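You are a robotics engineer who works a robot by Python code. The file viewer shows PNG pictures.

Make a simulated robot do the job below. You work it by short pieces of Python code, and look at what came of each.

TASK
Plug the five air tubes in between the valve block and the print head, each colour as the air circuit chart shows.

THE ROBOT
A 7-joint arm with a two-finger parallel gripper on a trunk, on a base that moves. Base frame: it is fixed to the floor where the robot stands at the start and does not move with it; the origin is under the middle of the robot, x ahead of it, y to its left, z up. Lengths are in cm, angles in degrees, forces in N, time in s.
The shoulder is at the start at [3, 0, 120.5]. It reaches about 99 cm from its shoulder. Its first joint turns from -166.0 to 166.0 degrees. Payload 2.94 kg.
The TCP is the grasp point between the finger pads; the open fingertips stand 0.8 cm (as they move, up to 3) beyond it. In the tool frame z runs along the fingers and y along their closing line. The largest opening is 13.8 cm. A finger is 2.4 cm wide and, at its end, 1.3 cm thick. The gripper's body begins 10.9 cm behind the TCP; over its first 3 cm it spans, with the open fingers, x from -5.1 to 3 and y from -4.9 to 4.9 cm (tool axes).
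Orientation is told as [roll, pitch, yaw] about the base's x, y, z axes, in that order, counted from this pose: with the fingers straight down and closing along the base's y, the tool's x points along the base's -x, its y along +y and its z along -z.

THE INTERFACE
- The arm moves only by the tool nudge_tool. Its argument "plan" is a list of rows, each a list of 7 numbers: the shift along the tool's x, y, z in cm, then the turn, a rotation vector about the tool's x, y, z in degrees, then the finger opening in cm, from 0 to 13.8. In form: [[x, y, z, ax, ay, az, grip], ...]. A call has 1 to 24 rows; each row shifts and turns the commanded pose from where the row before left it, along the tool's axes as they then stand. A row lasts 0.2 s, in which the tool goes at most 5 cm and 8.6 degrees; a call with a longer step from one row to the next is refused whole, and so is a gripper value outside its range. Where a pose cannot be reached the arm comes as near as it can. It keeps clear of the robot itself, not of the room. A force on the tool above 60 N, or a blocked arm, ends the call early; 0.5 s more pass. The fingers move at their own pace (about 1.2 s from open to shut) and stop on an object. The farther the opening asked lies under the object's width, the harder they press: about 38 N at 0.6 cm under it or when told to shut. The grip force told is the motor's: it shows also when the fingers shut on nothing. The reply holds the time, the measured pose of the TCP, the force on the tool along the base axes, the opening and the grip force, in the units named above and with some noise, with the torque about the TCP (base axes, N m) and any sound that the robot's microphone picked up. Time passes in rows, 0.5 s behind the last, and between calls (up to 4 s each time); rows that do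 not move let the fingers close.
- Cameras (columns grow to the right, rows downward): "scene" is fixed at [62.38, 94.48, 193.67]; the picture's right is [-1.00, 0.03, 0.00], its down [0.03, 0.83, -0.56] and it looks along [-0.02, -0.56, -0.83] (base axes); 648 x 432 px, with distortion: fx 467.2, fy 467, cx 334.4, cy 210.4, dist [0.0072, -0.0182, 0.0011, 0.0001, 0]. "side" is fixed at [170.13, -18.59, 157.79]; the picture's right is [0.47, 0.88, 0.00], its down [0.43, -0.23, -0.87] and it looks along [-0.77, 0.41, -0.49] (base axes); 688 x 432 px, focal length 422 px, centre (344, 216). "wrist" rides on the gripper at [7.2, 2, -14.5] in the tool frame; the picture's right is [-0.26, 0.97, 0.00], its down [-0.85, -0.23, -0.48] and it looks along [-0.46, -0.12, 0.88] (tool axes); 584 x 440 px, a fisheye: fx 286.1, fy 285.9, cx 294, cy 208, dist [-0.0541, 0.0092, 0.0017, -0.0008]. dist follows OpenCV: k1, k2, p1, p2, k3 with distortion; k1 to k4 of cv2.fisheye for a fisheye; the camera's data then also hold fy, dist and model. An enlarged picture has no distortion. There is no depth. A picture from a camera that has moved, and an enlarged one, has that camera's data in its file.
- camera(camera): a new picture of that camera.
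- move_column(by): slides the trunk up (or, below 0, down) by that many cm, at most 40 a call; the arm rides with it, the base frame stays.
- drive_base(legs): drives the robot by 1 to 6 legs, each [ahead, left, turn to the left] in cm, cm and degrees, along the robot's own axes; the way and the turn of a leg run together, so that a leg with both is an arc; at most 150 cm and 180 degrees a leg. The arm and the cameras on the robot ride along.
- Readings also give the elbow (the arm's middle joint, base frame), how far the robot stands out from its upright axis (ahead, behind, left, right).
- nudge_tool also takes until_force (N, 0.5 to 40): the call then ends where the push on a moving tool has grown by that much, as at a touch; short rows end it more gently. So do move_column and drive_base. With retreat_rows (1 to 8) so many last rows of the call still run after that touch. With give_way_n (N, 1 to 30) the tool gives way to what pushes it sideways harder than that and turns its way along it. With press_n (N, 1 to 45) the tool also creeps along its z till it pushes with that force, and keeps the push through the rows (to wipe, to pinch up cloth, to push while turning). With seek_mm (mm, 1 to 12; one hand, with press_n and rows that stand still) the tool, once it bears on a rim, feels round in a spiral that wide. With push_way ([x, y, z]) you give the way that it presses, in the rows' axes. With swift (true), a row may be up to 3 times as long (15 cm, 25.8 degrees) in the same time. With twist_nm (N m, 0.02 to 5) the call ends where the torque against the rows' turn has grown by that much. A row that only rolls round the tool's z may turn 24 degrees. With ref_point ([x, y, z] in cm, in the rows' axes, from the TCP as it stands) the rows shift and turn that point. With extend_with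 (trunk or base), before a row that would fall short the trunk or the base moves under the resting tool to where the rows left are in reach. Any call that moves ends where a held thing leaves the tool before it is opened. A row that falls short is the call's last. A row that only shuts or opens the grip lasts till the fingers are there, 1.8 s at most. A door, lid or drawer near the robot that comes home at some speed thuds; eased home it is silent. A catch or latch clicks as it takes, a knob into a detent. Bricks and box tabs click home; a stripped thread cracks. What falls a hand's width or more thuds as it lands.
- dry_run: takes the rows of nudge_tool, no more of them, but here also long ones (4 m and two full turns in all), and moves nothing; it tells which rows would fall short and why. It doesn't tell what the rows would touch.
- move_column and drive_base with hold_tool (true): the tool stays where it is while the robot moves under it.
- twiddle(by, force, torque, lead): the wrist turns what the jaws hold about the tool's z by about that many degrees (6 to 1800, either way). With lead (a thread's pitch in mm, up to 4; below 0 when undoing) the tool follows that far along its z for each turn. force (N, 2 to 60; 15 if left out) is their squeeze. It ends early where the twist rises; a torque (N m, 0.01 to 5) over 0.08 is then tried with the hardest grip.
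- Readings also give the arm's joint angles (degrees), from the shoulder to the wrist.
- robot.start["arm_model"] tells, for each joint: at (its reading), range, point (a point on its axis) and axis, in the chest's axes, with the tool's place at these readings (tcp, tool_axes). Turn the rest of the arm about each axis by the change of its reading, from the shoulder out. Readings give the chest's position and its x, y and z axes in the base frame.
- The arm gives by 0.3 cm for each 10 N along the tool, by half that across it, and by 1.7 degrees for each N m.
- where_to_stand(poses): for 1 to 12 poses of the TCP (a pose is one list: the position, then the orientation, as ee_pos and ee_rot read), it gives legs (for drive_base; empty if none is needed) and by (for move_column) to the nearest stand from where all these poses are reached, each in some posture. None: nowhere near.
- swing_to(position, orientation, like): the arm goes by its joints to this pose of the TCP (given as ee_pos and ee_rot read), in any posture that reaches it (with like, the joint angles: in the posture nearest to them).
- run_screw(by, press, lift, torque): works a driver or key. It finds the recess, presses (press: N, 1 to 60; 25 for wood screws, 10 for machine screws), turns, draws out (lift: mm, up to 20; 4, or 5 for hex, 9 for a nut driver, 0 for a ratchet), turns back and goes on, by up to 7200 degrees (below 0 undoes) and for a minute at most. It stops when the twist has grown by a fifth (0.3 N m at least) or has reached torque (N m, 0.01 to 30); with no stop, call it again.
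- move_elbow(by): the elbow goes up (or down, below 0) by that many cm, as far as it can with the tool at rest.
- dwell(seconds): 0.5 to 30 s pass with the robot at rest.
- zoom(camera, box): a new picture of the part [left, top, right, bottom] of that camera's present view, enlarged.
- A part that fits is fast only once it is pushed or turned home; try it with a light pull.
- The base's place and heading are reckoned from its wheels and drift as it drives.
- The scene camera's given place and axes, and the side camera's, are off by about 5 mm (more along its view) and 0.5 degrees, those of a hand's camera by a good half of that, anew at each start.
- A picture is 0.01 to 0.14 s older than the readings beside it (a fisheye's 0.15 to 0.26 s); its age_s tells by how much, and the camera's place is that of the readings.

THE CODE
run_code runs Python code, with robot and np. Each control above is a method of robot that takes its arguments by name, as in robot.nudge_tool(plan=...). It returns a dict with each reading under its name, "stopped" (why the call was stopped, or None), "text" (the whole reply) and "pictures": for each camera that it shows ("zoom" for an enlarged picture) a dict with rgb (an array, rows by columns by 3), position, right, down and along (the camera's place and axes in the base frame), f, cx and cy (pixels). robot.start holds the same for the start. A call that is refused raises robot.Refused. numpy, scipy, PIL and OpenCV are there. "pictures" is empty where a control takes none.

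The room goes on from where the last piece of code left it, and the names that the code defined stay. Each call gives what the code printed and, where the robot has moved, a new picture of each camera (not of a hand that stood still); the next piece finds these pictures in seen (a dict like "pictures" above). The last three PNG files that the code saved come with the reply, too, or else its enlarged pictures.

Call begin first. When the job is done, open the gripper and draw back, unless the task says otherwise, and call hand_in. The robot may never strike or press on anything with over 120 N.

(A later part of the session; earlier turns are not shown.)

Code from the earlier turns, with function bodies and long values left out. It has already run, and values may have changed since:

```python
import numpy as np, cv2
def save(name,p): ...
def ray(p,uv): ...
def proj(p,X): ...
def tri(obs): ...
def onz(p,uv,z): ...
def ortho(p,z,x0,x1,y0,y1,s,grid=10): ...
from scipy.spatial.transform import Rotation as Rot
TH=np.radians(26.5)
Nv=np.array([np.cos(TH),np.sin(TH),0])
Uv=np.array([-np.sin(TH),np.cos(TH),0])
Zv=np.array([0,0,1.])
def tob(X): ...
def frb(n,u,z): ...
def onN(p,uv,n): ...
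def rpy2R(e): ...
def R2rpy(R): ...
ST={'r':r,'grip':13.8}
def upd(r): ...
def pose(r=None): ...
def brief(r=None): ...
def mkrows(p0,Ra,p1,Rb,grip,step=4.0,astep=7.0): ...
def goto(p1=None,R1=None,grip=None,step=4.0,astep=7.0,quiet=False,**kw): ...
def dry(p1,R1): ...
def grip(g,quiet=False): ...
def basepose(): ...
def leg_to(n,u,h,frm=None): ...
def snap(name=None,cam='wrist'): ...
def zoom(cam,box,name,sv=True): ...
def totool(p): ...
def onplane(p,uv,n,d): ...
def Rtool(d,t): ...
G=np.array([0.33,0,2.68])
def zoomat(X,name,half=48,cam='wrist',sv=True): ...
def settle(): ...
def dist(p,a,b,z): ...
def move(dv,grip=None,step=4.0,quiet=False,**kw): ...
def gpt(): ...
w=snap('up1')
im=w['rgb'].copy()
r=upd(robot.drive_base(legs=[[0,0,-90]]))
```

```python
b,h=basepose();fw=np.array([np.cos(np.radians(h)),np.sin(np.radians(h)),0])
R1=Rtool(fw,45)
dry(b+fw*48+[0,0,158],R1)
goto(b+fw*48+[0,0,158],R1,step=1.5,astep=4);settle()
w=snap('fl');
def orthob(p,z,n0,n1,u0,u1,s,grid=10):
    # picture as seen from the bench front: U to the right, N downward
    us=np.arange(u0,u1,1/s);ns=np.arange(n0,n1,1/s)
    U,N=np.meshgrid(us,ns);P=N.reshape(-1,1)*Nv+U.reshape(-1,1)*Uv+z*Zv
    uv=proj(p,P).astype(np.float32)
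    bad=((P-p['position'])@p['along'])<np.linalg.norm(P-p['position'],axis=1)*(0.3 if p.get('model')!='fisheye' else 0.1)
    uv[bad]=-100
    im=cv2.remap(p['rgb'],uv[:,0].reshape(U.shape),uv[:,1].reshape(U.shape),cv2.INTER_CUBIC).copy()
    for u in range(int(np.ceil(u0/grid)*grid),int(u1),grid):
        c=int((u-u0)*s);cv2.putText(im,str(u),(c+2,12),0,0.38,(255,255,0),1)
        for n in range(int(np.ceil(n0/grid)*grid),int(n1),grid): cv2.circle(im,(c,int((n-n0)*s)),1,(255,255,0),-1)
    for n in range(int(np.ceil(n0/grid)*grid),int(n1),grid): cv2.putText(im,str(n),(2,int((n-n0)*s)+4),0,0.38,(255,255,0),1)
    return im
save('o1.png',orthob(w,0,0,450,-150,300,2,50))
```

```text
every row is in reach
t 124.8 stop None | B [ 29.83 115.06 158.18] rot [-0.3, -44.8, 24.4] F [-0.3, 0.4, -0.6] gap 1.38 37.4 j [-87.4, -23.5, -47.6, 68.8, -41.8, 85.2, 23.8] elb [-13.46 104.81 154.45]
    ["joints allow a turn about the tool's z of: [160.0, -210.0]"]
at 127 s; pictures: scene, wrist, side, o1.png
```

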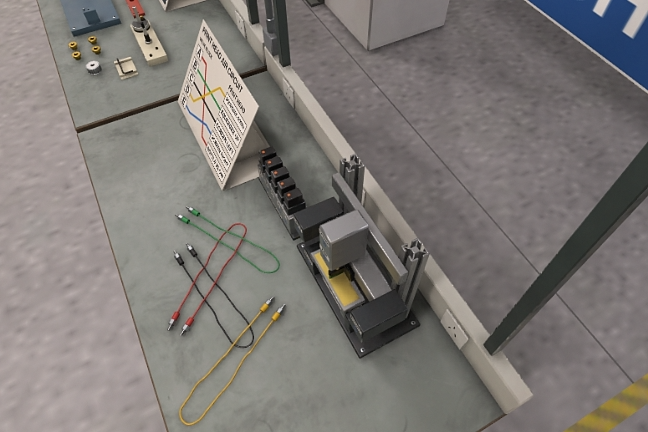

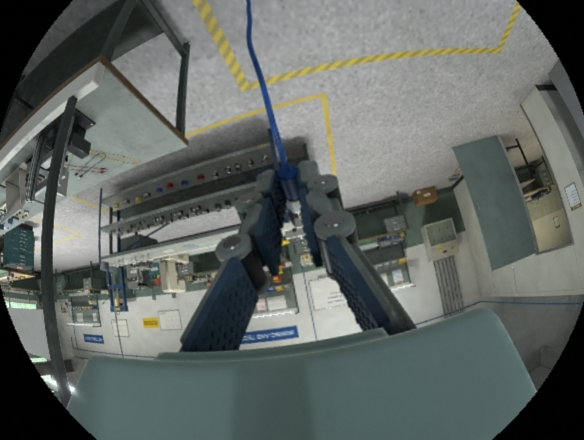

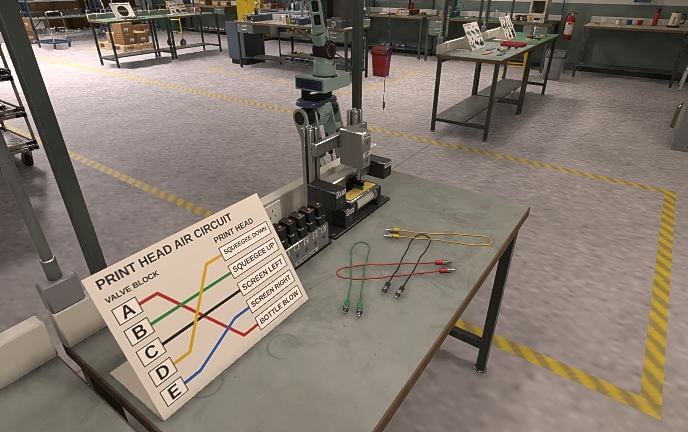

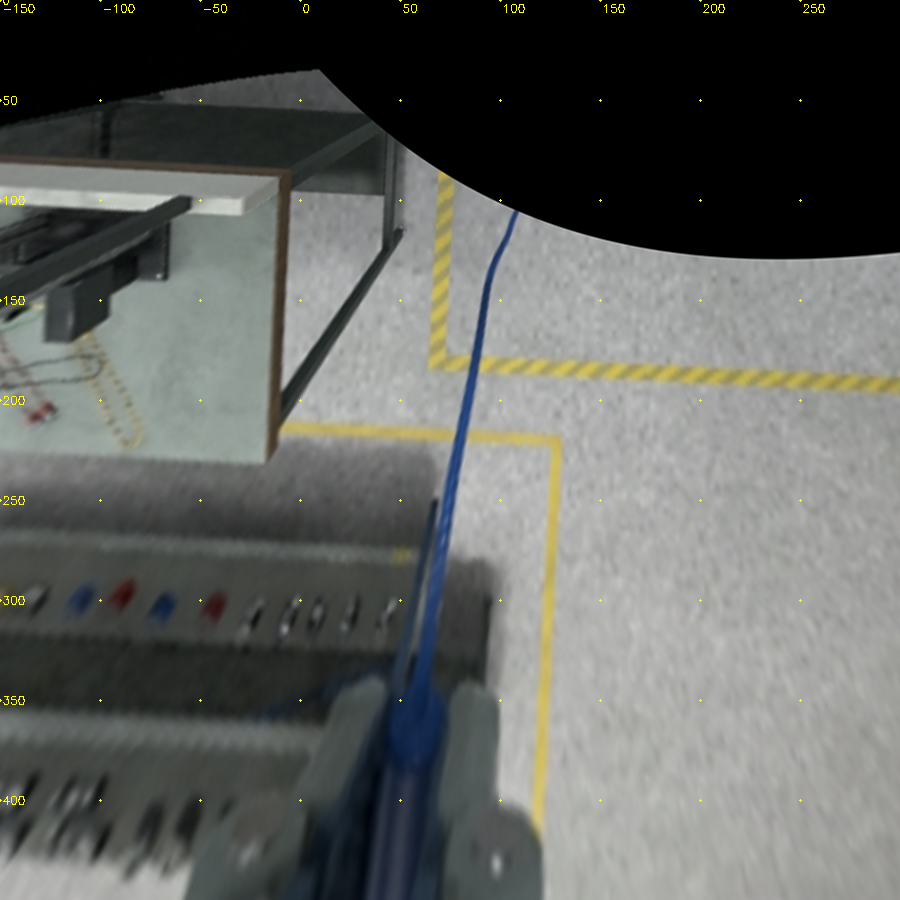

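```python
r=upd(robot.drive_base(legs=[[0,0,3.5],[100,0,0],[90,0,0]]));brief();print(tob(basepose()[0]),basepose()[1],r['stands out'])
r=upd(robot.drive_base(legs=[[0,0,-90]]));brief();print(tob(basepose()[0]),basepose()[1],r['stands out'])
w=snap('fl');save('o1.png',orthob(w,85.1,30,230,-120,120,4,20))
```

```text
t 171.2 stop None | B [224.33 118.99 158.12] rot [-0.2, -44.8, 25.6] F [-0.3, -0.1, -0.7] gap 1.38 37.7 j [-87.3, -23.6, -47.5, 69.0, -41.8, 85.0, 23.9] elb [181.52 107.61 154.67]
[176.39 120.06   0.  ] 25.5 [50.7, 28.3, 28.3, 28.3]
t 175.6 stop None | B [176.05  72.34 158.08] rot [-0.2, -44.7, -63.5] F [-0.2, 0.4, -0.4] gap 1.38 37.9 j [-87.3, -23.6, -47.5, 69.0, -41.8, 85.0, 23.8] elb [163.99 114.97 154.54]
[176.27 119.94   0.  ] -63.7 [50.8, 28.3, 28.3, 28.3]
at 176 s; pictures: scene, wrist, side, o1.png
```

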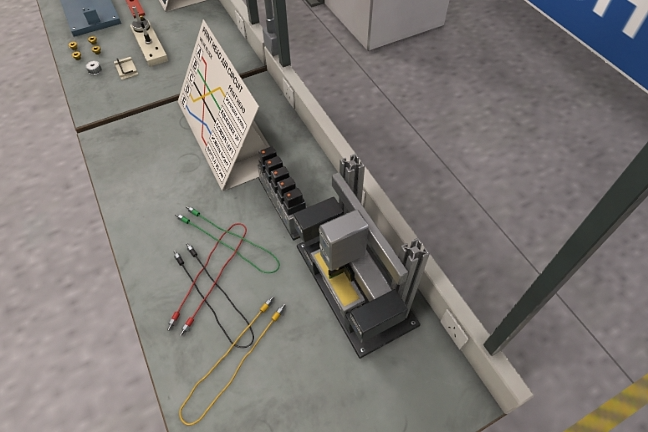

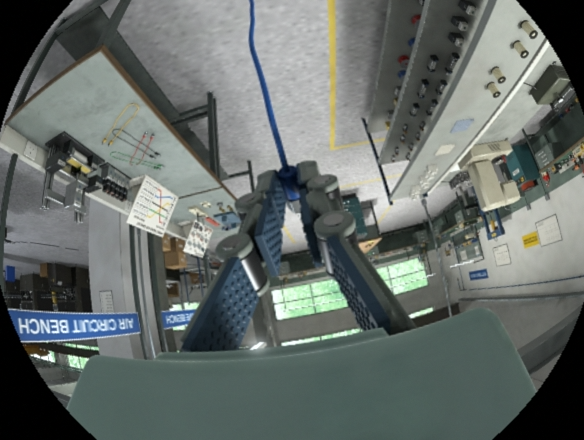

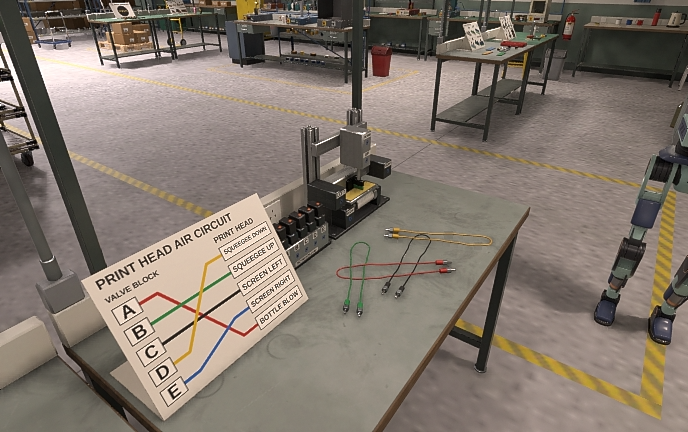

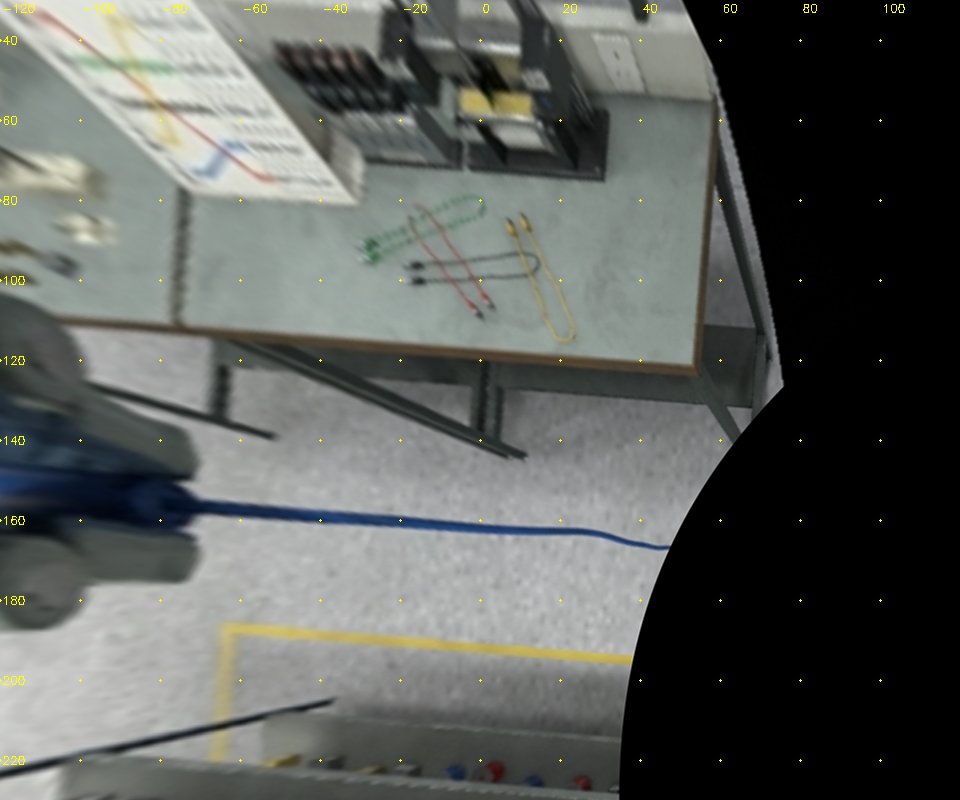

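```python
r=upd(robot.drive_base(legs=[[0,0,-4],[120,0,0]]));brief();print(tob(basepose()[0]),basepose()[1],r['stands out'])
r=upd(robot.drive_base(legs=[[0,0,-45],[0,0,-45]]));brief();print(tob(basepose()[0]),basepose()[1],r['stands out'])
settle()
w=snap('fl');save('o1.png',orthob(w,85.1,40,160,-90,80,6,10))
```

```text
t 202.9 stop None | B [162.95 -50.3  158.05] rot [0.0, -44.7, -68.8] F [-0.1, -0.2, 0.0] gap 1.38 38.1 j [-87.3, -23.6, -47.5, 69.1, -41.9, 85.0, 23.9] elb [155.11  -6.46 154.56]
[167.8   -2.47   0.  ] -68.4 [50.8, 28.3, 28.3, 28.3]
t 208.0 stop None | B [120.1    2.08 158.09] rot [-0.3, -44.8, -158.8] F [0.3, -0.7, -1.0] gap 1.38 38.1 j [-87.3, -23.6, -47.5, 69.0, -41.9, 85.0, 23.9] elb [163.74   9.98 154.55]
[167.65  -2.49   0.  ] -159.0 [50.8, 28.3, 28.3, 28.3]
at 210 s; pictures: scene, wrist, side, o1.png
```

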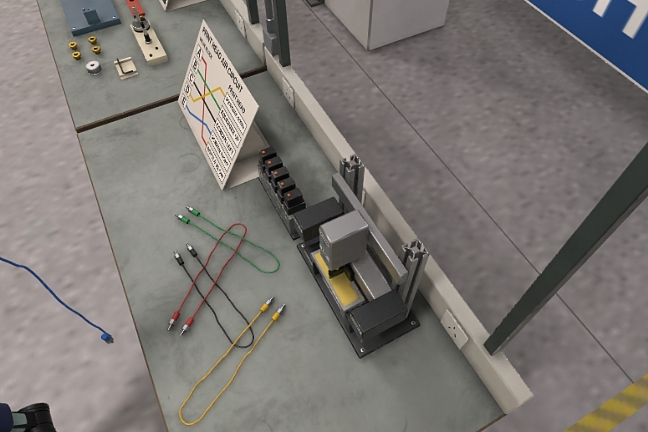

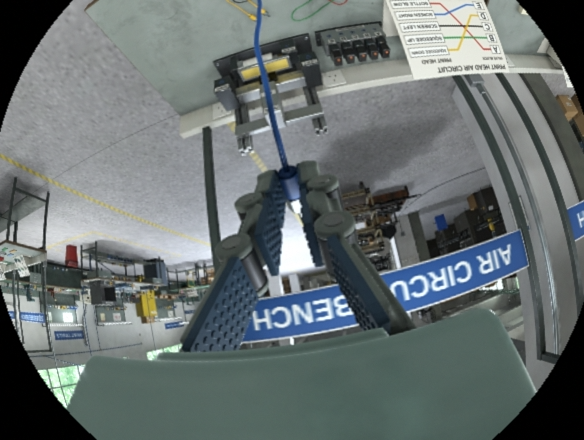

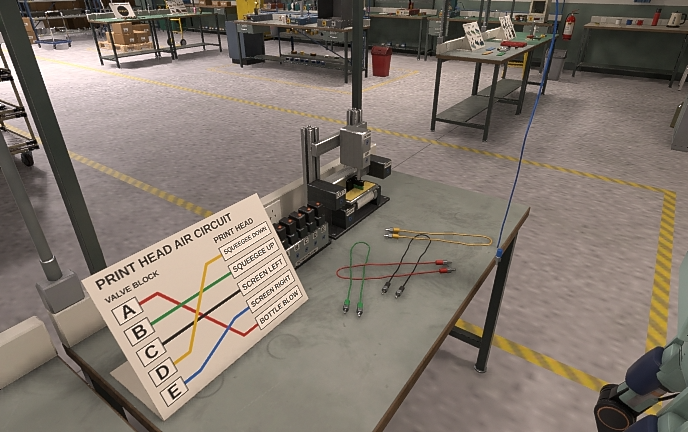

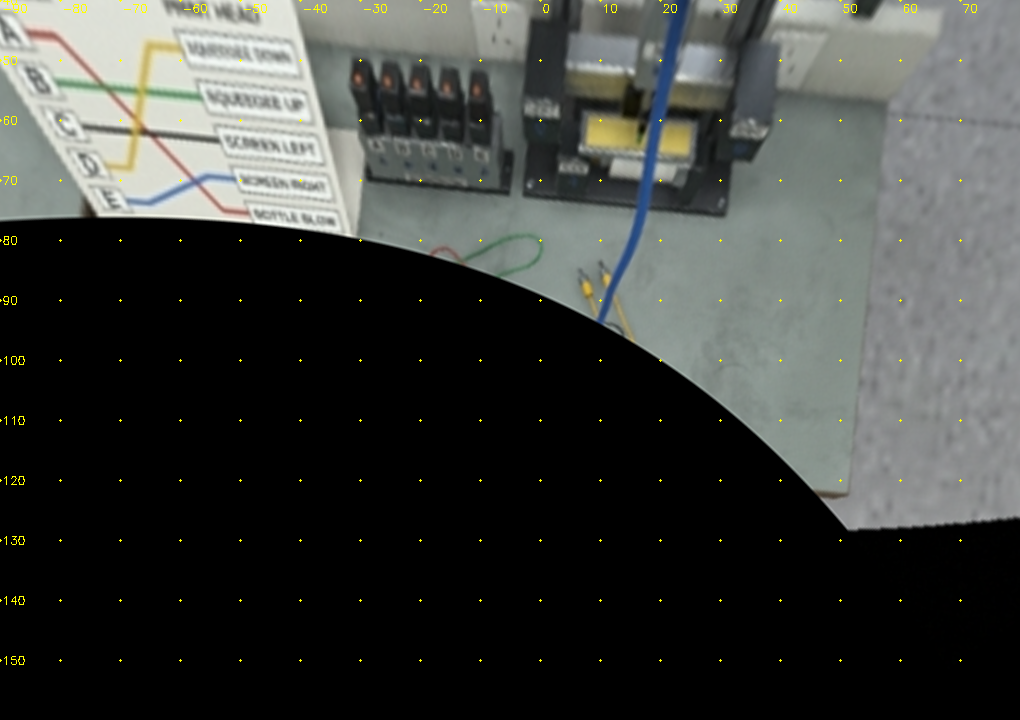

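```python
r=upd(robot.drive_base(legs=[[20,1.5,1]]));brief();print(tob(basepose()[0]),basepose()[1],r['stands out'])
settle()
```

```text
t 216.5 stop None | B [ 99.48   1.8  158.16] rot [-0.1, -44.8, -158.2] F [-1.1, 0.1, -0.3] gap 1.38 37.9 j [-87.3, -23.6, -47.5, 69.1, -41.9, 85.0, 23.9] elb [143.08  10.37 154.58]
[147.06  -2.57   0.  ] -158.2 [50.8, 28.3, 28.3, 28.3]
at 218 s; pictures: scene, wrist, side
```

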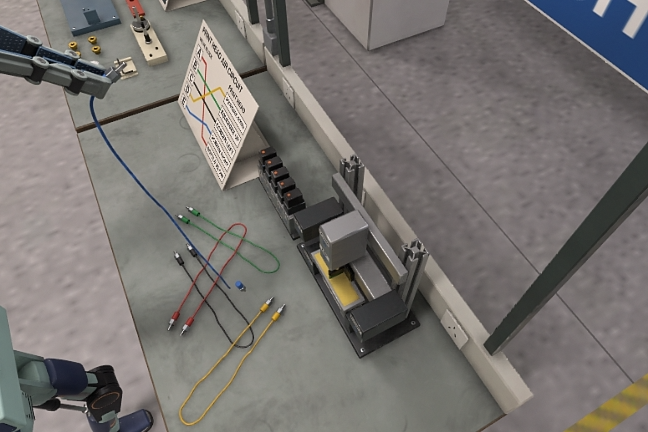

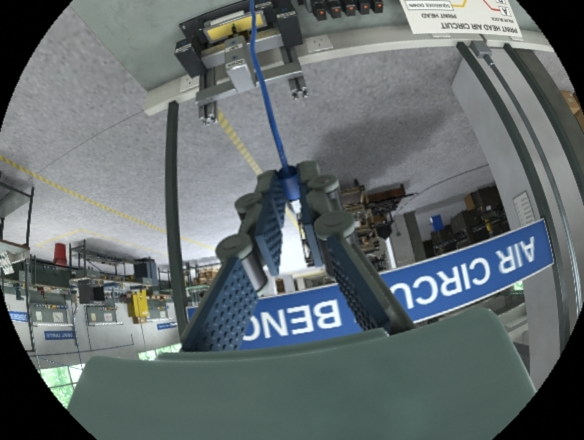

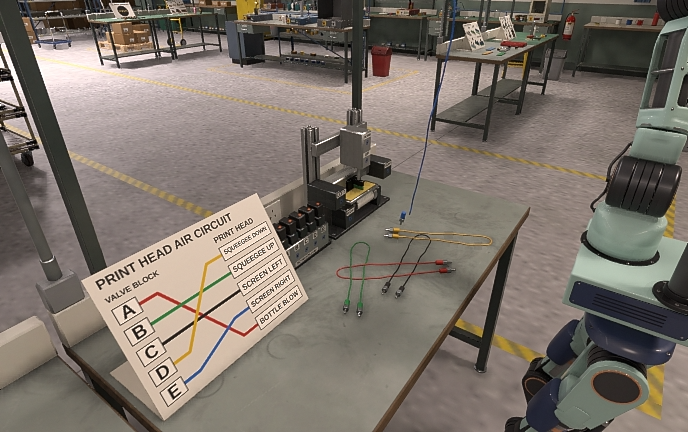

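```python
r=upd(robot.drive_base(legs=[[4.5,0,0]],until_force=8));brief();print(tob(basepose()[0]),basepose()[1],r['stands out'])
fw=np.array([np.cos(np.radians(-158)),np.sin(np.radians(-158)),0])
R1=Rtool(fw,25)
dry(frb(102,30,154),R1)
goto(frb(102,30,154),R1,step=1.5,astep=4);settle()
w=snap('fl');save('o1.png',orthob(w,85.1,40,130,-60,70,8,10))
```

```text
t 224.1 stop None | B [ 94.82   2.22 157.95] rot [-0.1, -44.8, -158.2] F [-0.1, -0.2, -1.0] gap 1.38 38.0 j [-87.3, -23.6, -47.5, 69.0, -41.8, 85.1, 23.8] elb [138.62  11.02 154.58]
[142.5   -2.17   0.  ] -158.2 [50.8, 28.3, 28.3, 28.3]
every row is in reach
t 229.5 stop None | B [102.1   29.99 154.21] rot [-0.5, -25.2, -157.9] F [-0.1, -0.3, 0.5] gap 1.38 37.4 j [-114.0, -30.7, -100.1, 24.3, -36.5, 115.3, -20.8] elb [130.18  14.82 151.31]
    ["joints allow a turn about the tool's z of: [200.0, -150.0]"]
at 231 s; pictures: scene, wrist, side, o1.png
```

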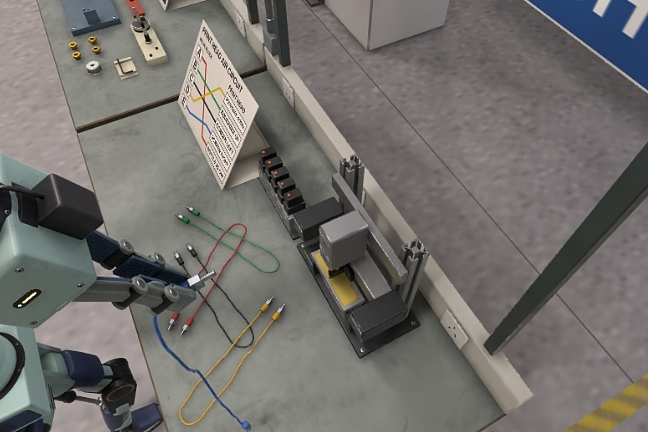

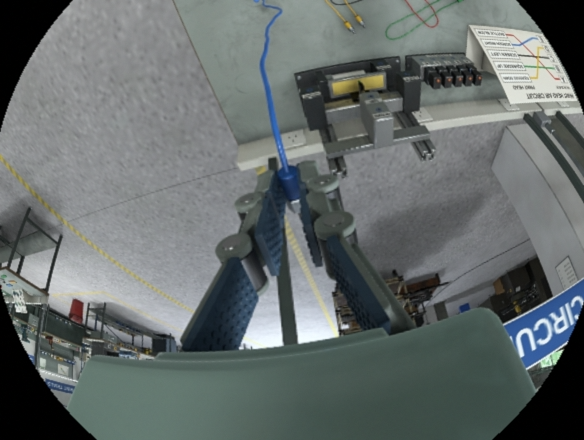

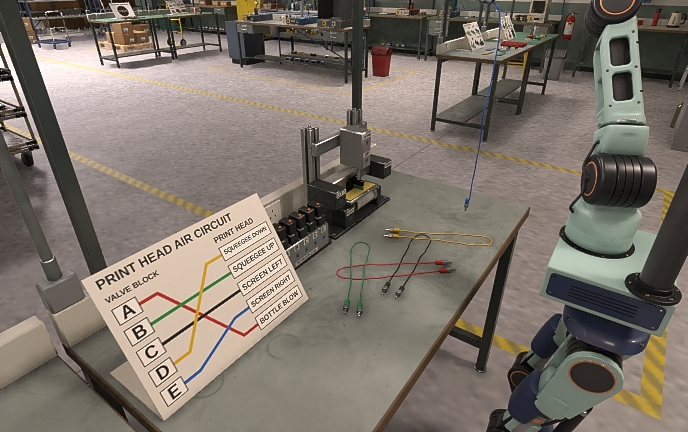

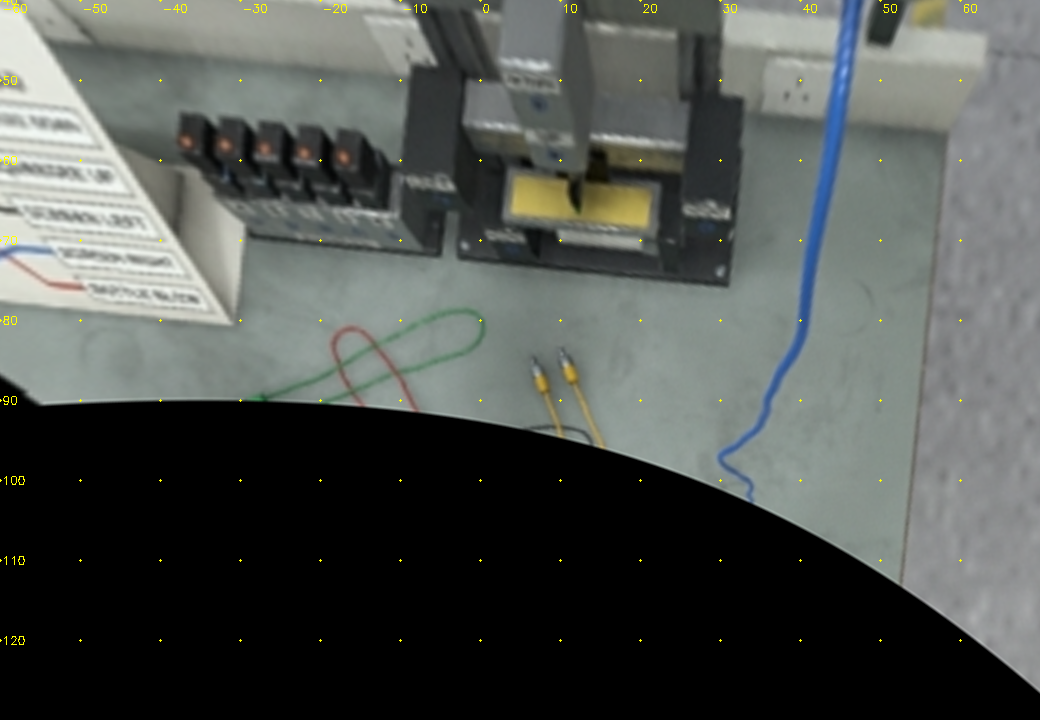

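```python
s2=frb(74.3,29.9,0)
TH0=TH;Nv0,Uv0=Nv.copy(),Uv.copy()
TH=np.radians(20.9)
Nv=np.array([np.cos(TH),np.sin(TH),0]);Uv=np.array([-np.sin(TH),np.cos(TH),0])
O=s2-75.9*Nv-29.8*Uv
def tob(X): X=np.array(X)-O;return np.stack([X@Nv,X@Uv,X@Zv],-1)
def frb(n,u,z): return O+n*Nv+u*Uv+z*Zv
def vb(n,u,z): return n*Nv+u*Uv+z*Zv
def tobv(X): X=np.array(X);return np.stack([X@Nv,X@Uv,X@Zv],-1)
def orthob(p,z,n0,n1,u0,u1,s,grid=10):
    us=np.arange(u0,u1,1/s);ns=np.arange(n0,n1,1/s)
    U,N=np.meshgrid(us,ns);P=O+N.reshape(-1,1)*Nv+U.reshape(-1,1)*Uv+z*Zv
    uv=proj(p,P).astype(np.float32)
    bad=((P-p['position'])@p['along'])<np.linalg.norm(P-p['position'],axis=1)*(0.3 if p.get('model')!='fisheye' else 0.1)
    uv[bad]=-100
    im=cv2.remap(p['rgb'],uv[:,0].reshape(U.shape),uv[:,1].reshape(U.shape),cv2.INTER_CUBIC).copy()
    for u in range(int(np.ceil(u0/grid)*grid),int(u1),grid):
        c=int((u-u0)*s);cv2.putText(im,str(u),(c+2,12),0,0.38,(255,255,0),1)
        for n in range(int(np.ceil(n0/grid)*grid),int(n1),grid): cv2.circle(im,(c,int((n-n0)*s)),1,(255,255,0),-1)
    for n in range(int(np.ceil(n0/grid)*grid),int(n1),grid): cv2.putText(im,str(n),(2,int((n-n0)*s)+4),0,0.38,(255,255,0),1)
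    return im
def fix(p):
    # fixed camera picture -> reckoned frame
    q=dict(p);M=np.stack([Nv,Uv,Zv],1)@np.stack([Nv0,Uv0,Zv],0)
    q['position']=O+M@p['position']+[0,0,-1.2]
    for k in('right','down','along'): q[k]=M@p[k]
    return q
def brief(r=None):
    r=r or ST['r'];p,R=pose(r)
    print('t',r['time'],'| TCP',tob(p),'G',tob(p+R@G),'rot',r['ee_rot'],'F',tobv(r.get('mean force',r['wrist_force'])),'gap',r['finger_gap'],r['gripper_force'],'j',r['joint angles'])
    ex=[l for l in r['text'].split('\n') if l.split(':')[0] not in ('time','ee_pos','ee_rot','wrist_force','mean force','torque','finger_gap','gripper_force','joint angles','elbow','trunk travel left (down, up)','robot x, y, heading','stands out','chest position','chest axes',"joints allow a turn about the tool's z of")]
    if ex: print('   ',ex)
print(tob(basepose()[0]));brief()
R1=Rtool(-Nv,35)
dry(frb(92,44,149),R1)
goto(frb(92,44,152),R1,step=1.0,astep=4);upd(robot.dwell(seconds=3))
```

```text
[146.95   4.54   0.  ]
t 230.4 | TCP [103.56  32.61 154.19] G [102.72  32.6  151.62] rot [-0.3, -25.1, -158.0] F [ 0.04  0.04 -0.56] gap 1.38 37.9 j [-113.9, -30.7, -100.1, 24.3, -36.5, 115.3, -20.8]
would fall short: row 2, 3 (row 2: joint 6 at its end (1 is at the shoulder); short by 5.8 cm and 3.0 degrees; no clear posture reaches the last pose from here; it does with the base 0.0 cm ahead and -20.0 to the left; it does with the tool turned by [-11.0, 28.0, 0.0] degrees about the base axes; with extend_with the robot looks for a place from which the rows are in reach)
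t 237.9 | TCP [101.81  34.17 153.74] G [100.9   34.16 151.2 ] rot [-0.2, -26.7, -157.9] F [-0.89 -0.09 -0.4 ] gap 1.38 38.3 j [-127.9, -30.5, -145.8, 13.7, -6.3, 115.3, -29.4]
    ['out of reach, approached as far as the arm can: row 3 (row 3: joint 3, 6 at its end (1 is at the shoulder); short by 0.4 cm and 0.0 degrees)']
at 242 s; pictures: scene, wrist, side
```

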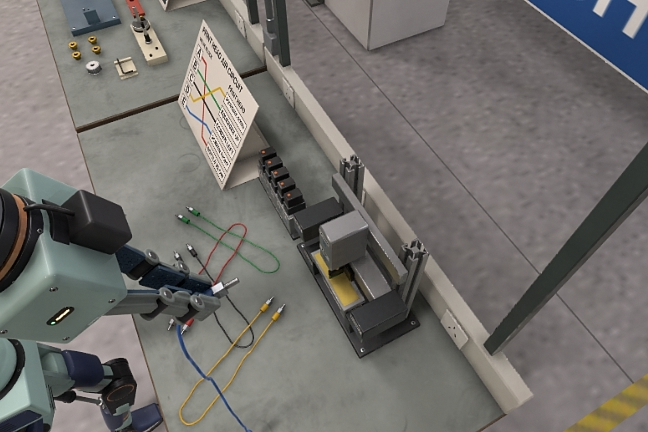

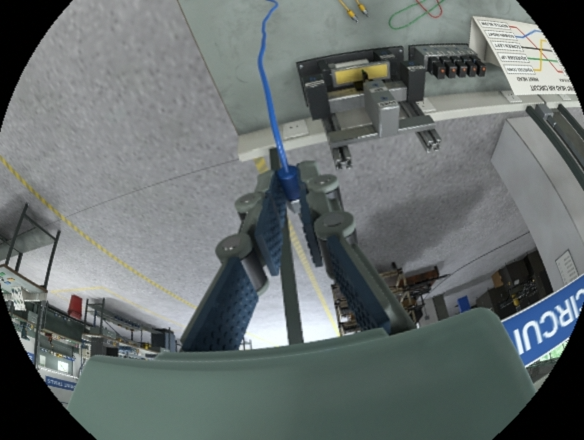

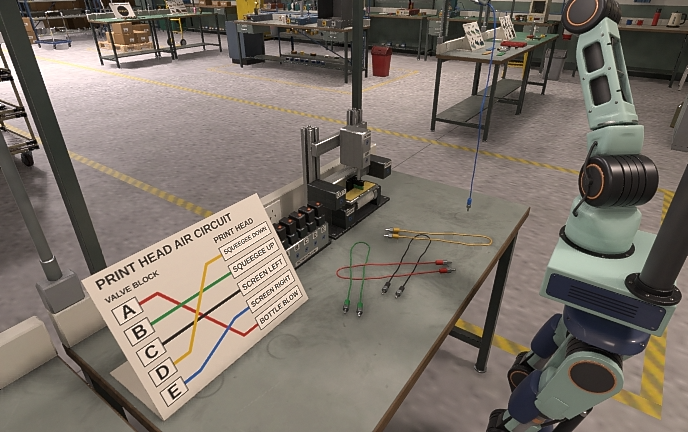

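```python
from scipy.optimize import least_squares
AM=robot.start['arm_model']
def fk(q,r=None,allp=False):
    r=r or ST['r']
    T=np.eye(4);P=[]
    for i in range(7):
        a=np.array(AM['axis'][i]);a/=np.linalg.norm(a);pt=np.array(AM['point'][i])
        P.append(T[:3,:3]@pt+T[:3,3])
        Rm=Rot.from_rotvec(a*np.radians(q[i]-AM['at'][i])).as_matrix()
        M=np.eye(4);M[:3,:3]=Rm;M[:3,3]=pt-Rm@pt;T=T@M
    b,h=basepose();C=Rot.from_euler('z',h,degrees=True).as_matrix();c=np.array(r['chest position'])
    p=c+C@(T[:3,:3]@np.array(AM['tcp'])+T[:3,3]);R=C@T[:3,:3]@np.array(AM['tool_axes']).T
    if allp: return p,R,[c+C@x for x in P]
    return p,R
lo=np.array(AM['range'])[:,0]+3;hi=np.array(AM['range'])[:,1]-3
def ik(p,R,q0,wq=np.array([0,0,0.02,0,0,0,0.]),qref=np.zeros(7)):
    def f(q):
        a,B=fk(q);return np.r_[a-p,np.degrees(Rot.from_matrix(B.T@R).as_rotvec())*0.5,wq*(q-qref)*0.1]
    s=least_squares(f,np.clip(q0,lo+.1,hi-.1),bounds=(lo,hi));return s.x,np.linalg.norm(s.fun[:6])
q=ST['r']['joint angles'];p,R,P=fk(q,allp=True);print(tob(p),tob(pose()[0]),np.degrees(Rot.from_matrix(R.T@pose()[1]).magnitude()),[tob(x) for x in P])
def ok(p1,R1):
    p0,Ra=pose();rows=mkrows(p0,Ra,np.array(p1,float),R1,ST['grip'],4,8)
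    if len(rows)>24: rows=mkrows(p0,Ra,np.array(p1,float),R1,ST['grip'],10,20)
    t=robot.dry_run(plan=rows[:24])['text']
    if 'every row is in reach' not in t: print('DRY:',t);return False
    return True
dirr=vb(-46,36,0)
for t in (55,65):
    print(t,ik(frb(98,41,153),Rtool(dirr,t),[30,10,0,70,0,60,0]))
print(ok(frb(100,38,153),Rtool(dirr,60)))
```

```text
[101.82  34.41 153.71] [101.85  34.19 153.72] 0.20853570761819162 [array([144.01,   4.74, 106.6 ]), array([144.01,   4.74, 120.6 ]), array([140.56,   9.02, 129.89]), array([129.5 ,  19.7 , 150.14]), array([126.36,  24.21, 160.49]), array([114.  ,  34.52, 178.02]), array([110.87,  34.49, 171.76])]
55 (array([39.26, -0.28, -0.  , 75.94,  0.34, 49.34, -0.4 ]), np.float64(2.084465627147739e-11))
65 (array([39.28, -6.01, -0.  , 88.89,  0.57, 32.12, -0.63]), np.float64(6.415609158872363e-13))
True
at 242 s; pictures: scene, wrist, side
```

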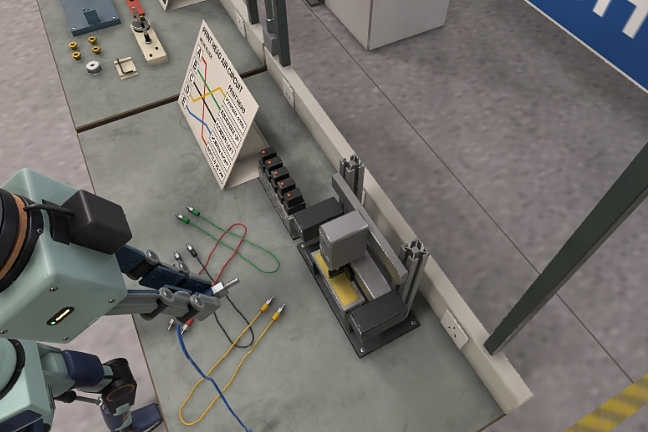

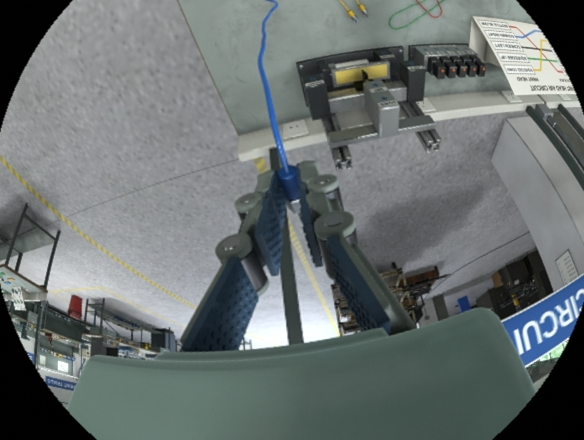

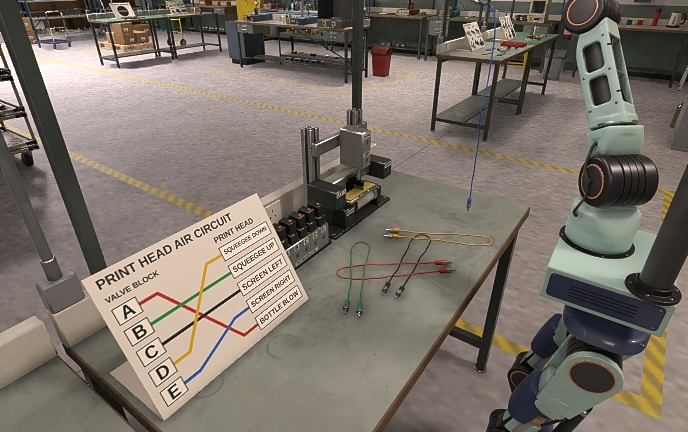

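```python
P1=frb(100,39,156);R1=Rtool(dirr,58)
if ok(P1,R1):
    goto(P1,R1,step=1,astep=3)
    q,e=ik(P1,R1,[30,10,0,70,0,60,0]);print(q,e)
    r=upd(robot.swing_to(position=list(map(float,P1)),orientation=list(map(float,R2rpy(R1))),like=list(map(float,q))));brief()
    upd(robot.dwell(seconds=3))
```

```text
t 246.5 | TCP [ 99.87  38.87 155.96] G [ 98.22  40.17 154.26] rot [0.3, -58.1, 162.4] F [-0.05 -0.41  0.8 ] gap 1.38 37.7 j [-74.9, 9.6, -125.1, 77.5, 18.0, 50.5, -10.7]
[38.63 -4.79 -0.   77.27 -0.36 49.53  0.4 ] 4.574206329357157e-14
Traceback (most recent call last):
  File "code32", line 6, in <module>
    r=upd(robot.swing_to(position=list(map(float,P1)),orientation=list(map(float,R2rpy(R1))),like=list(map(float,q))));brief()
          ~~~~~~~~~~~~~~^^^^^^^^^^^^^^^^^^^^^^^^^^^^^^^^^^^^^^^^^^^^^^^^^^^^^^^^^^^^^^^^^^^^^^^^^^^^^^^^^^^^^^^^^^^^^
Refused: it found no way there; nothing moved
at 247 s; pictures: scene, wrist, side
```

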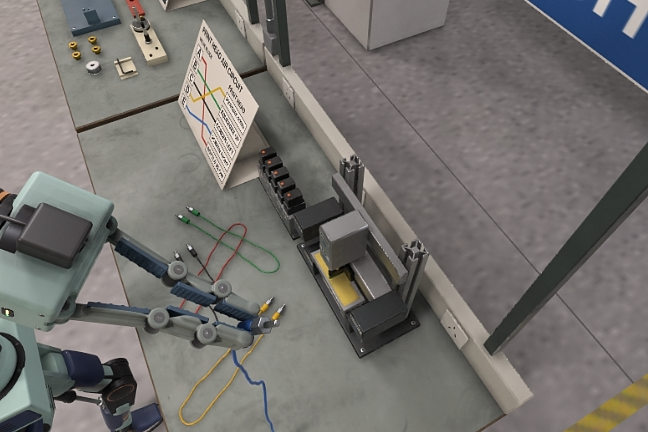

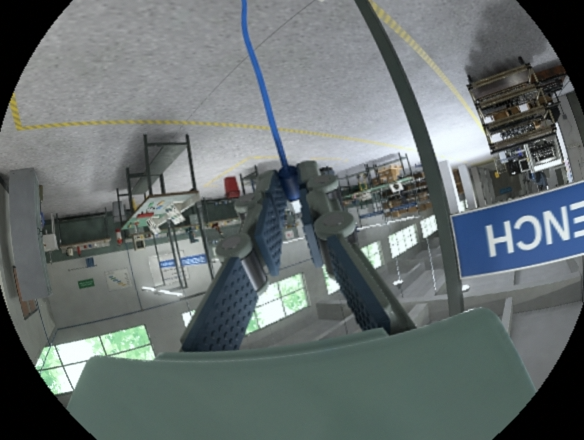

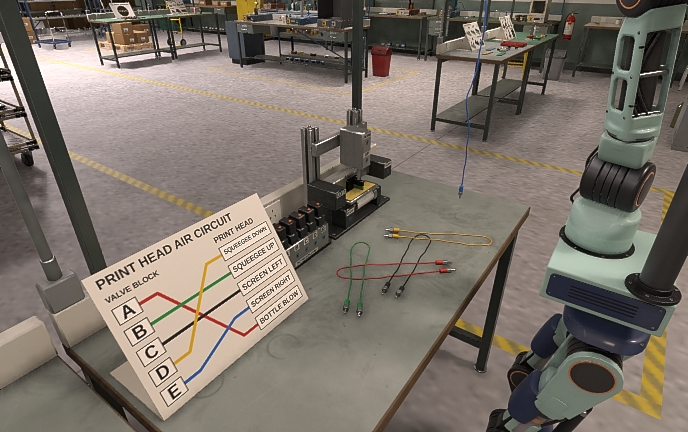

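```python
for P1,t in [(frb(96,41,155),52),(frb(93,43,154),50)]:
    R1=Rtool(dirr,t)
    q,e=ik(P1,R1,[30,10,0,70,0,60,0]);print(q,e)
    try:
        r=upd(robot.swing_to(position=list(map(float,P1)),orientation=list(map(float,R2rpy(R1))),like=list(map(float,q))));brief();break
    except robot.Refused as ex: print(ex)
upd(robot.dwell(seconds=3))
```

```text
[37.36  6.39 -0.   62.32 -1.46 59.31  1.72] 3.834856863194995e-13
t 255.9 | TCP [ 95.94  41.06 154.95] G [ 94.44  42.24 153.04] rot [-0.1, -52.0, 162.8] F [-1.5   1.11 -1.1 ] gap 1.38 38.0 j [32.5, 6.4, -5.8, 62.6, -0.5, 59.1, 1.3]
at 259 s; pictures: scene, wrist, side
```

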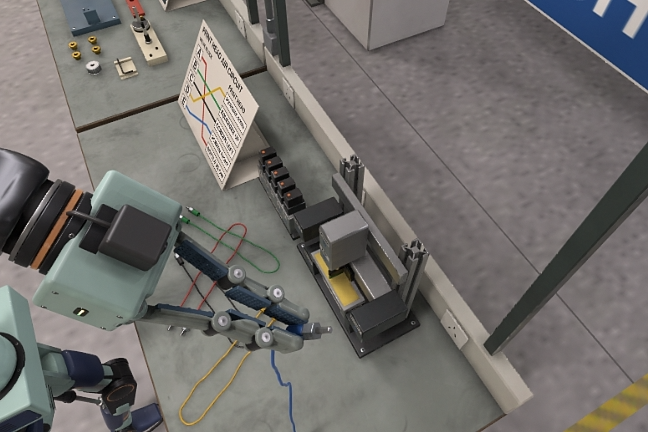

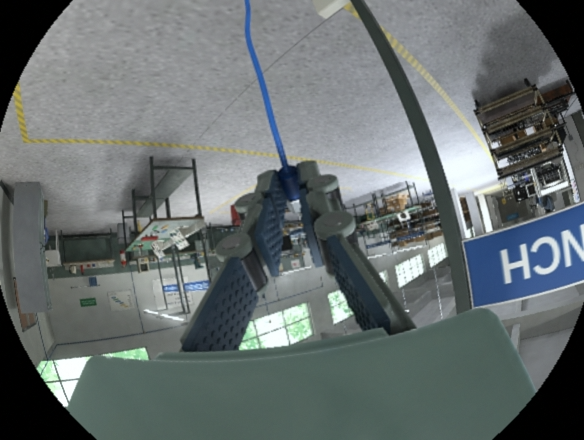

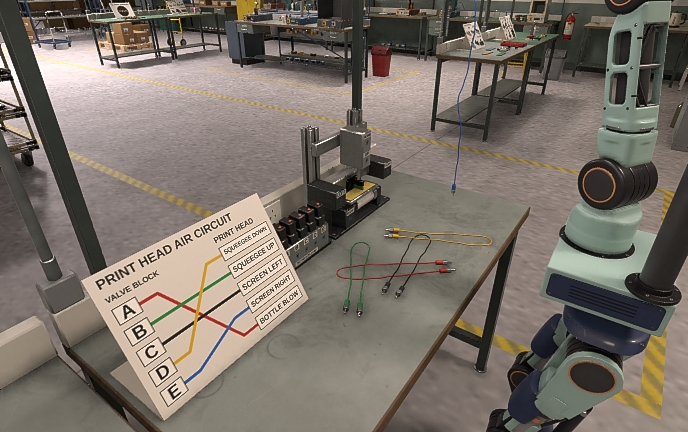

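```python
def go(n,u,z,R=None,step=2,astep=5,**kw):
    P1=frb(n,u,z);R=pose()[1] if R is None else R
    assert ok(P1,R)
    return goto(P1,R,step=step,astep=astep,**kw)
go(92,43,151,step=0.8);upd(robot.dwell(seconds=2))
go(100,43,144,Rtool(dirr,45),step=1)
go(110,43,130,Rtool(vb(-1,0.3,0),30),step=1.2)
settle()
```

```text
t 261.2 | TCP [ 92.04  43.19 151.01] G [ 90.54  44.37 149.1 ] rot [-0.1, -52.0, 162.8] F [ 0.12 -0.26 -0.1 ] gap 1.38 37.9 j [32.0, 11.3, -5.8, 63.3, -0.7, 53.5, 2.2]
t 266.3 | TCP [ 99.88  42.87 144.  ] G [ 98.57  43.91 141.87] rot [-0.3, -45.1, 163.1] F [-0.05  0.98 -0.4 ] gap 1.38 38.2 j [35.7, 1.9, -7.7, 82.5, 3.9, 50.8, -5.4]
t 270.4 | TCP [110.05  42.82 129.94] G [109.02  43.11 127.46] rot [0.5, -30.3, -176.0] F [ 0.24 -0.2   0.  ] gap 1.38 38.1 j [44.7, 2.7, -15.8, 97.7, 24.6, 59.0, -51.4]
at 271 s; pictures: scene, wrist, side
```

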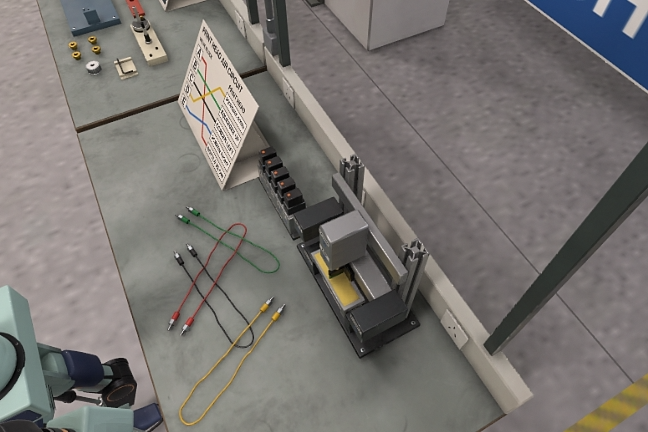

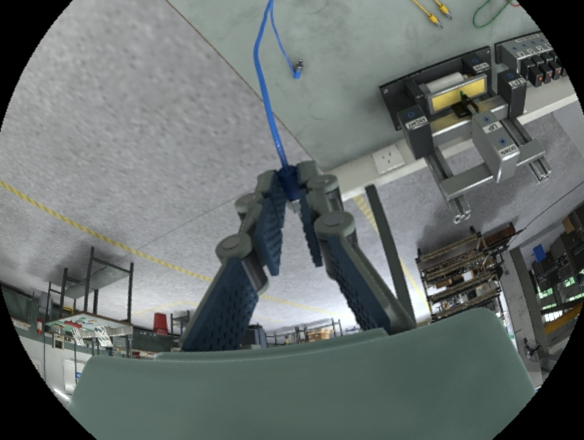

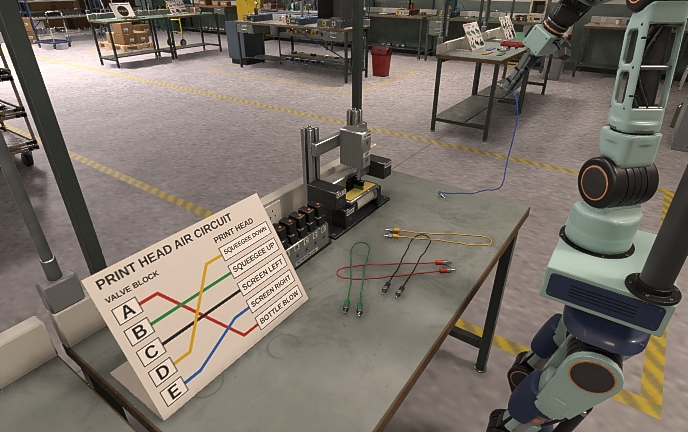

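```python
zoom('wrist',[250,20,350,120],'a')
zoom('side',[415,165,505,225],'b')
```

```text
at 271 s; pictures: a.png, b.png
```

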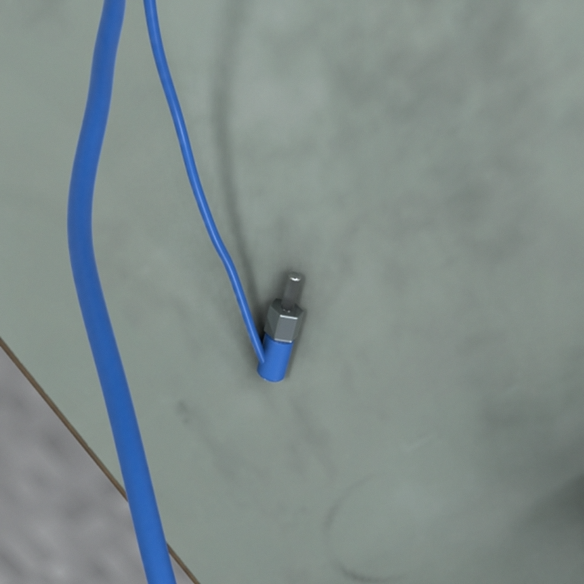

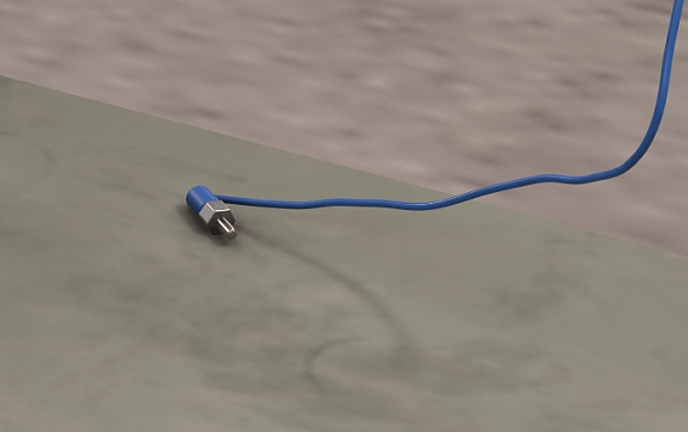

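```python
Ri=Rtool(-Nv,20)
go(105,37,116,Ri,step=1.5)
go(90,33,107,Ri,step=1.5);settle()
zoomat(frb(76,29.8,97.2),'r1',50)
```

```text
t 274.0 | TCP [105.05  37.18 116.09] G [104.45  37.18 113.46] rot [0.0, -19.7, -159.0] F [-0.04 -0.09 -0.2 ] gap 1.38 38.0 j [44.1, 13.1, -4.9, 104.6, 20.2, 50.6, -59.1]
t 277.2 | TCP [ 90.11  32.88 107.05] G [ 89.51  32.88 104.42] rot [-0.1, -19.9, -158.9] F [ 0.01 -0.54  0.8 ] gap 1.38 38.2 j [31.5, 31.9, -2.4, 92.2, 18.2, 40.3, -44.8]
at 278 s; pictures: scene, wrist, side, r1.png
```

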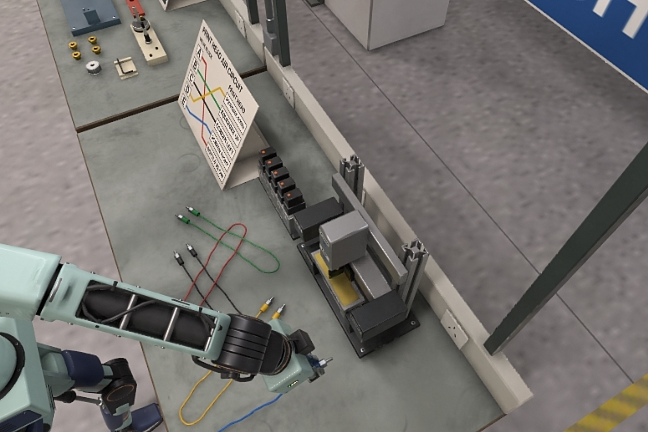

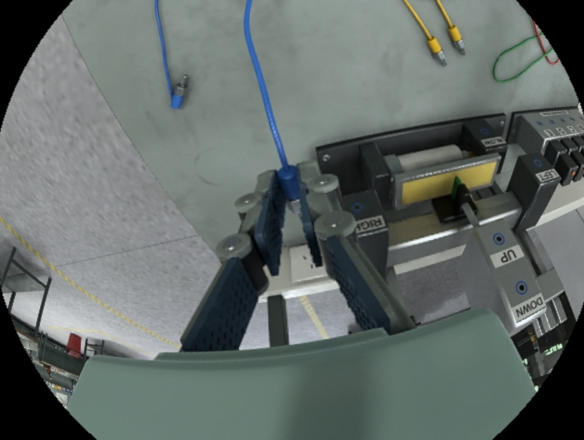

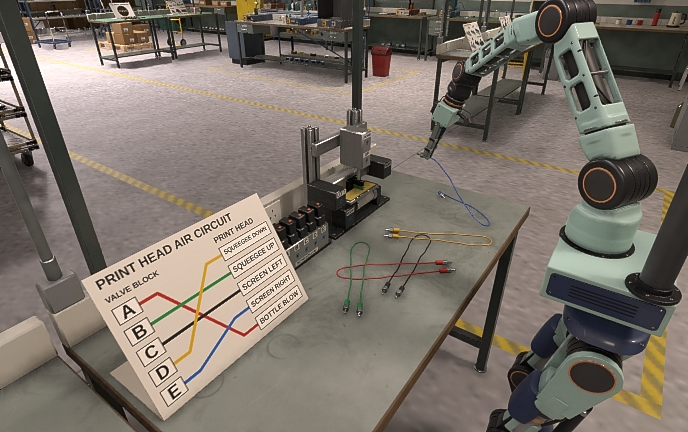

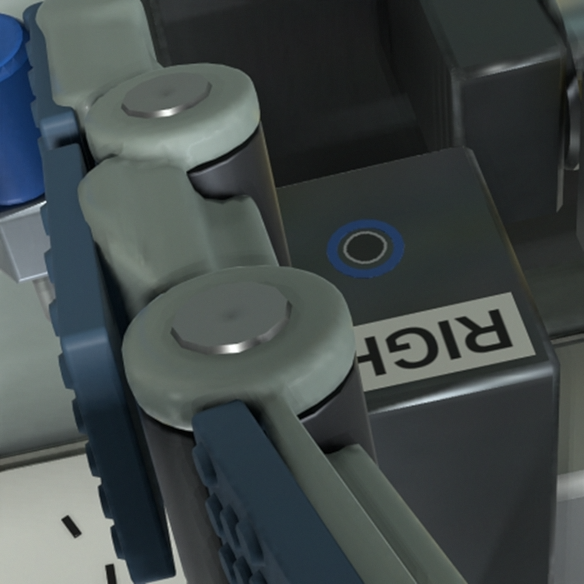

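```python
PORT={'RIGHT':frb(76,29.2,97),'UP':frb(74,18,104.5),'DOWN':frb(74,18,110.7),'LEFT':frb(76,1,97.1),'BLOW':frb(75,7.5,87.8)}
OBS=[]
def rect(p,X,half=2.5,s=50):
    a=(np.arange(int(2*half*s))+0.5)/s-half
    A,B=np.meshgrid(a,-a);P=X+A.reshape(-1,1)*Uv+B.reshape(-1,1)*Zv
    uv=(proj(p,P)-0.5).astype(np.float32)
    return cv2.remap(p['rgb'],uv[:,0].reshape(A.shape),uv[:,1].reshape(A.shape),cv2.INTER_LINEAR)
def findring(p,X,half=2.5,s=50):
    im=rect(p,X,half,s);f=cv2.GaussianBlur(im.astype(np.float32),(0,0),1.2)
    bl=(f[...,2]-f[...,0])/(f.sum(2)+20)
    m=(bl>0.11).astype(np.uint8)
    cs,hi_=cv2.findContours(m,cv2.RETR_CCOMP,cv2.CHAIN_APPROX_NONE)
    best=None
    for i,c in enumerate(cs):
        if hi_[0][i][3]!=-1 or hi_[0][i][2]==-1 or len(c)<60: continue
        (cx,cy),(a,b),_=cv2.fitEllipse(c)
        if not(1.0*s<a<1.9*s and 1.0*s<b<1.9*s and max(a,b)/min(a,b)<1.25): continue
        if abs(cv2.contourArea(c)/(np.pi*a*b/4)-1)>0.06: continue
        dd=np.hypot(cx-half*s,cy-half*s)
        if best is None or dd<best[0]: best=(dd,cx,cy,a/s,b/s)
    if best is None: return None,im,None
    _,cx,cy,a,b=best
    Y=X+((cx+0.5)/s-half)*Uv-((cy+0.5)/s-half)*Zv
    im=im.copy();cv2.circle(im,(int(cx),int(cy)),2,(255,0,0),-1)
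    return Y,im,(a,b)
def viewports(names,half=2.5):
    w=snap();ims=[]
    for k in names:
        u,v=proj(w,PORT[k])
        if not(45<u<540 and 45<v<330): continue
        p=zoom('wrist',[u-45,v-45,u+45,v+45],'tmp',False)
        Y,im,ab=findring(p,PORT[k],half)
        im=cv2.resize(im,(160,160));cv2.putText(im,k,(2,12),0,0.45,(255,255,0),1);ims.append(im)
        if Y is not None:
            d=Y-p['position'];d/=np.linalg.norm(d)
            OBS.append(dict(k=k,o=p['position'].copy(),d=d,tcp=p['tcp'],R=p['R'],ab=ab,q=ST['r']['joint angles']))
    return ims
def mosaic(rows,name):
    n=max(len(r) for r in rows)
    save(name,np.vstack([np.hstack(r+[np.zeros((160,160,3),np.uint8)]*(n-len(r))) for r in rows]))
def triport(k):
    A=np.zeros((3,3));b=np.zeros(3);L=[o for o in OBS if o['k']==k]
    for o in L: M=np.eye(3)-np.outer(o['d'],o['d']);A+=M;b+=M@o['o']
    if len(L)<2: return None,[]
    X=np.linalg.solve(A,b);return X,[round(float(np.linalg.norm(np.cross(o['d'],X-o['o']))),2) for o in L]
names=list(PORT)
rows=[viewports(names,3.5)]
for (n,u,z,yaw,t) in [(88,26,112,0,20),(88,24,116,-20,35),(88,34,101,-15,25)]:
    d=Rot.from_euler('z',-yaw,degrees=True).apply(-Nv)
    go(n,u,z,Rtool(d,t),quiet=True);settle();rows.append(viewports(names,3.5))
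mosaic(rows,'m.png')
for k in names:
    X,e=triport(k)
    if X is not None: print(k,tob(X),e)
```

```text
RIGHT [77.86 28.11 98.29] [0.04, 0.04]
LEFT [77.2  -0.03 97.82] [0.08, 0.02, 0.05, 0.03]
at 285 s; pictures: scene, wrist, side, m.png
```

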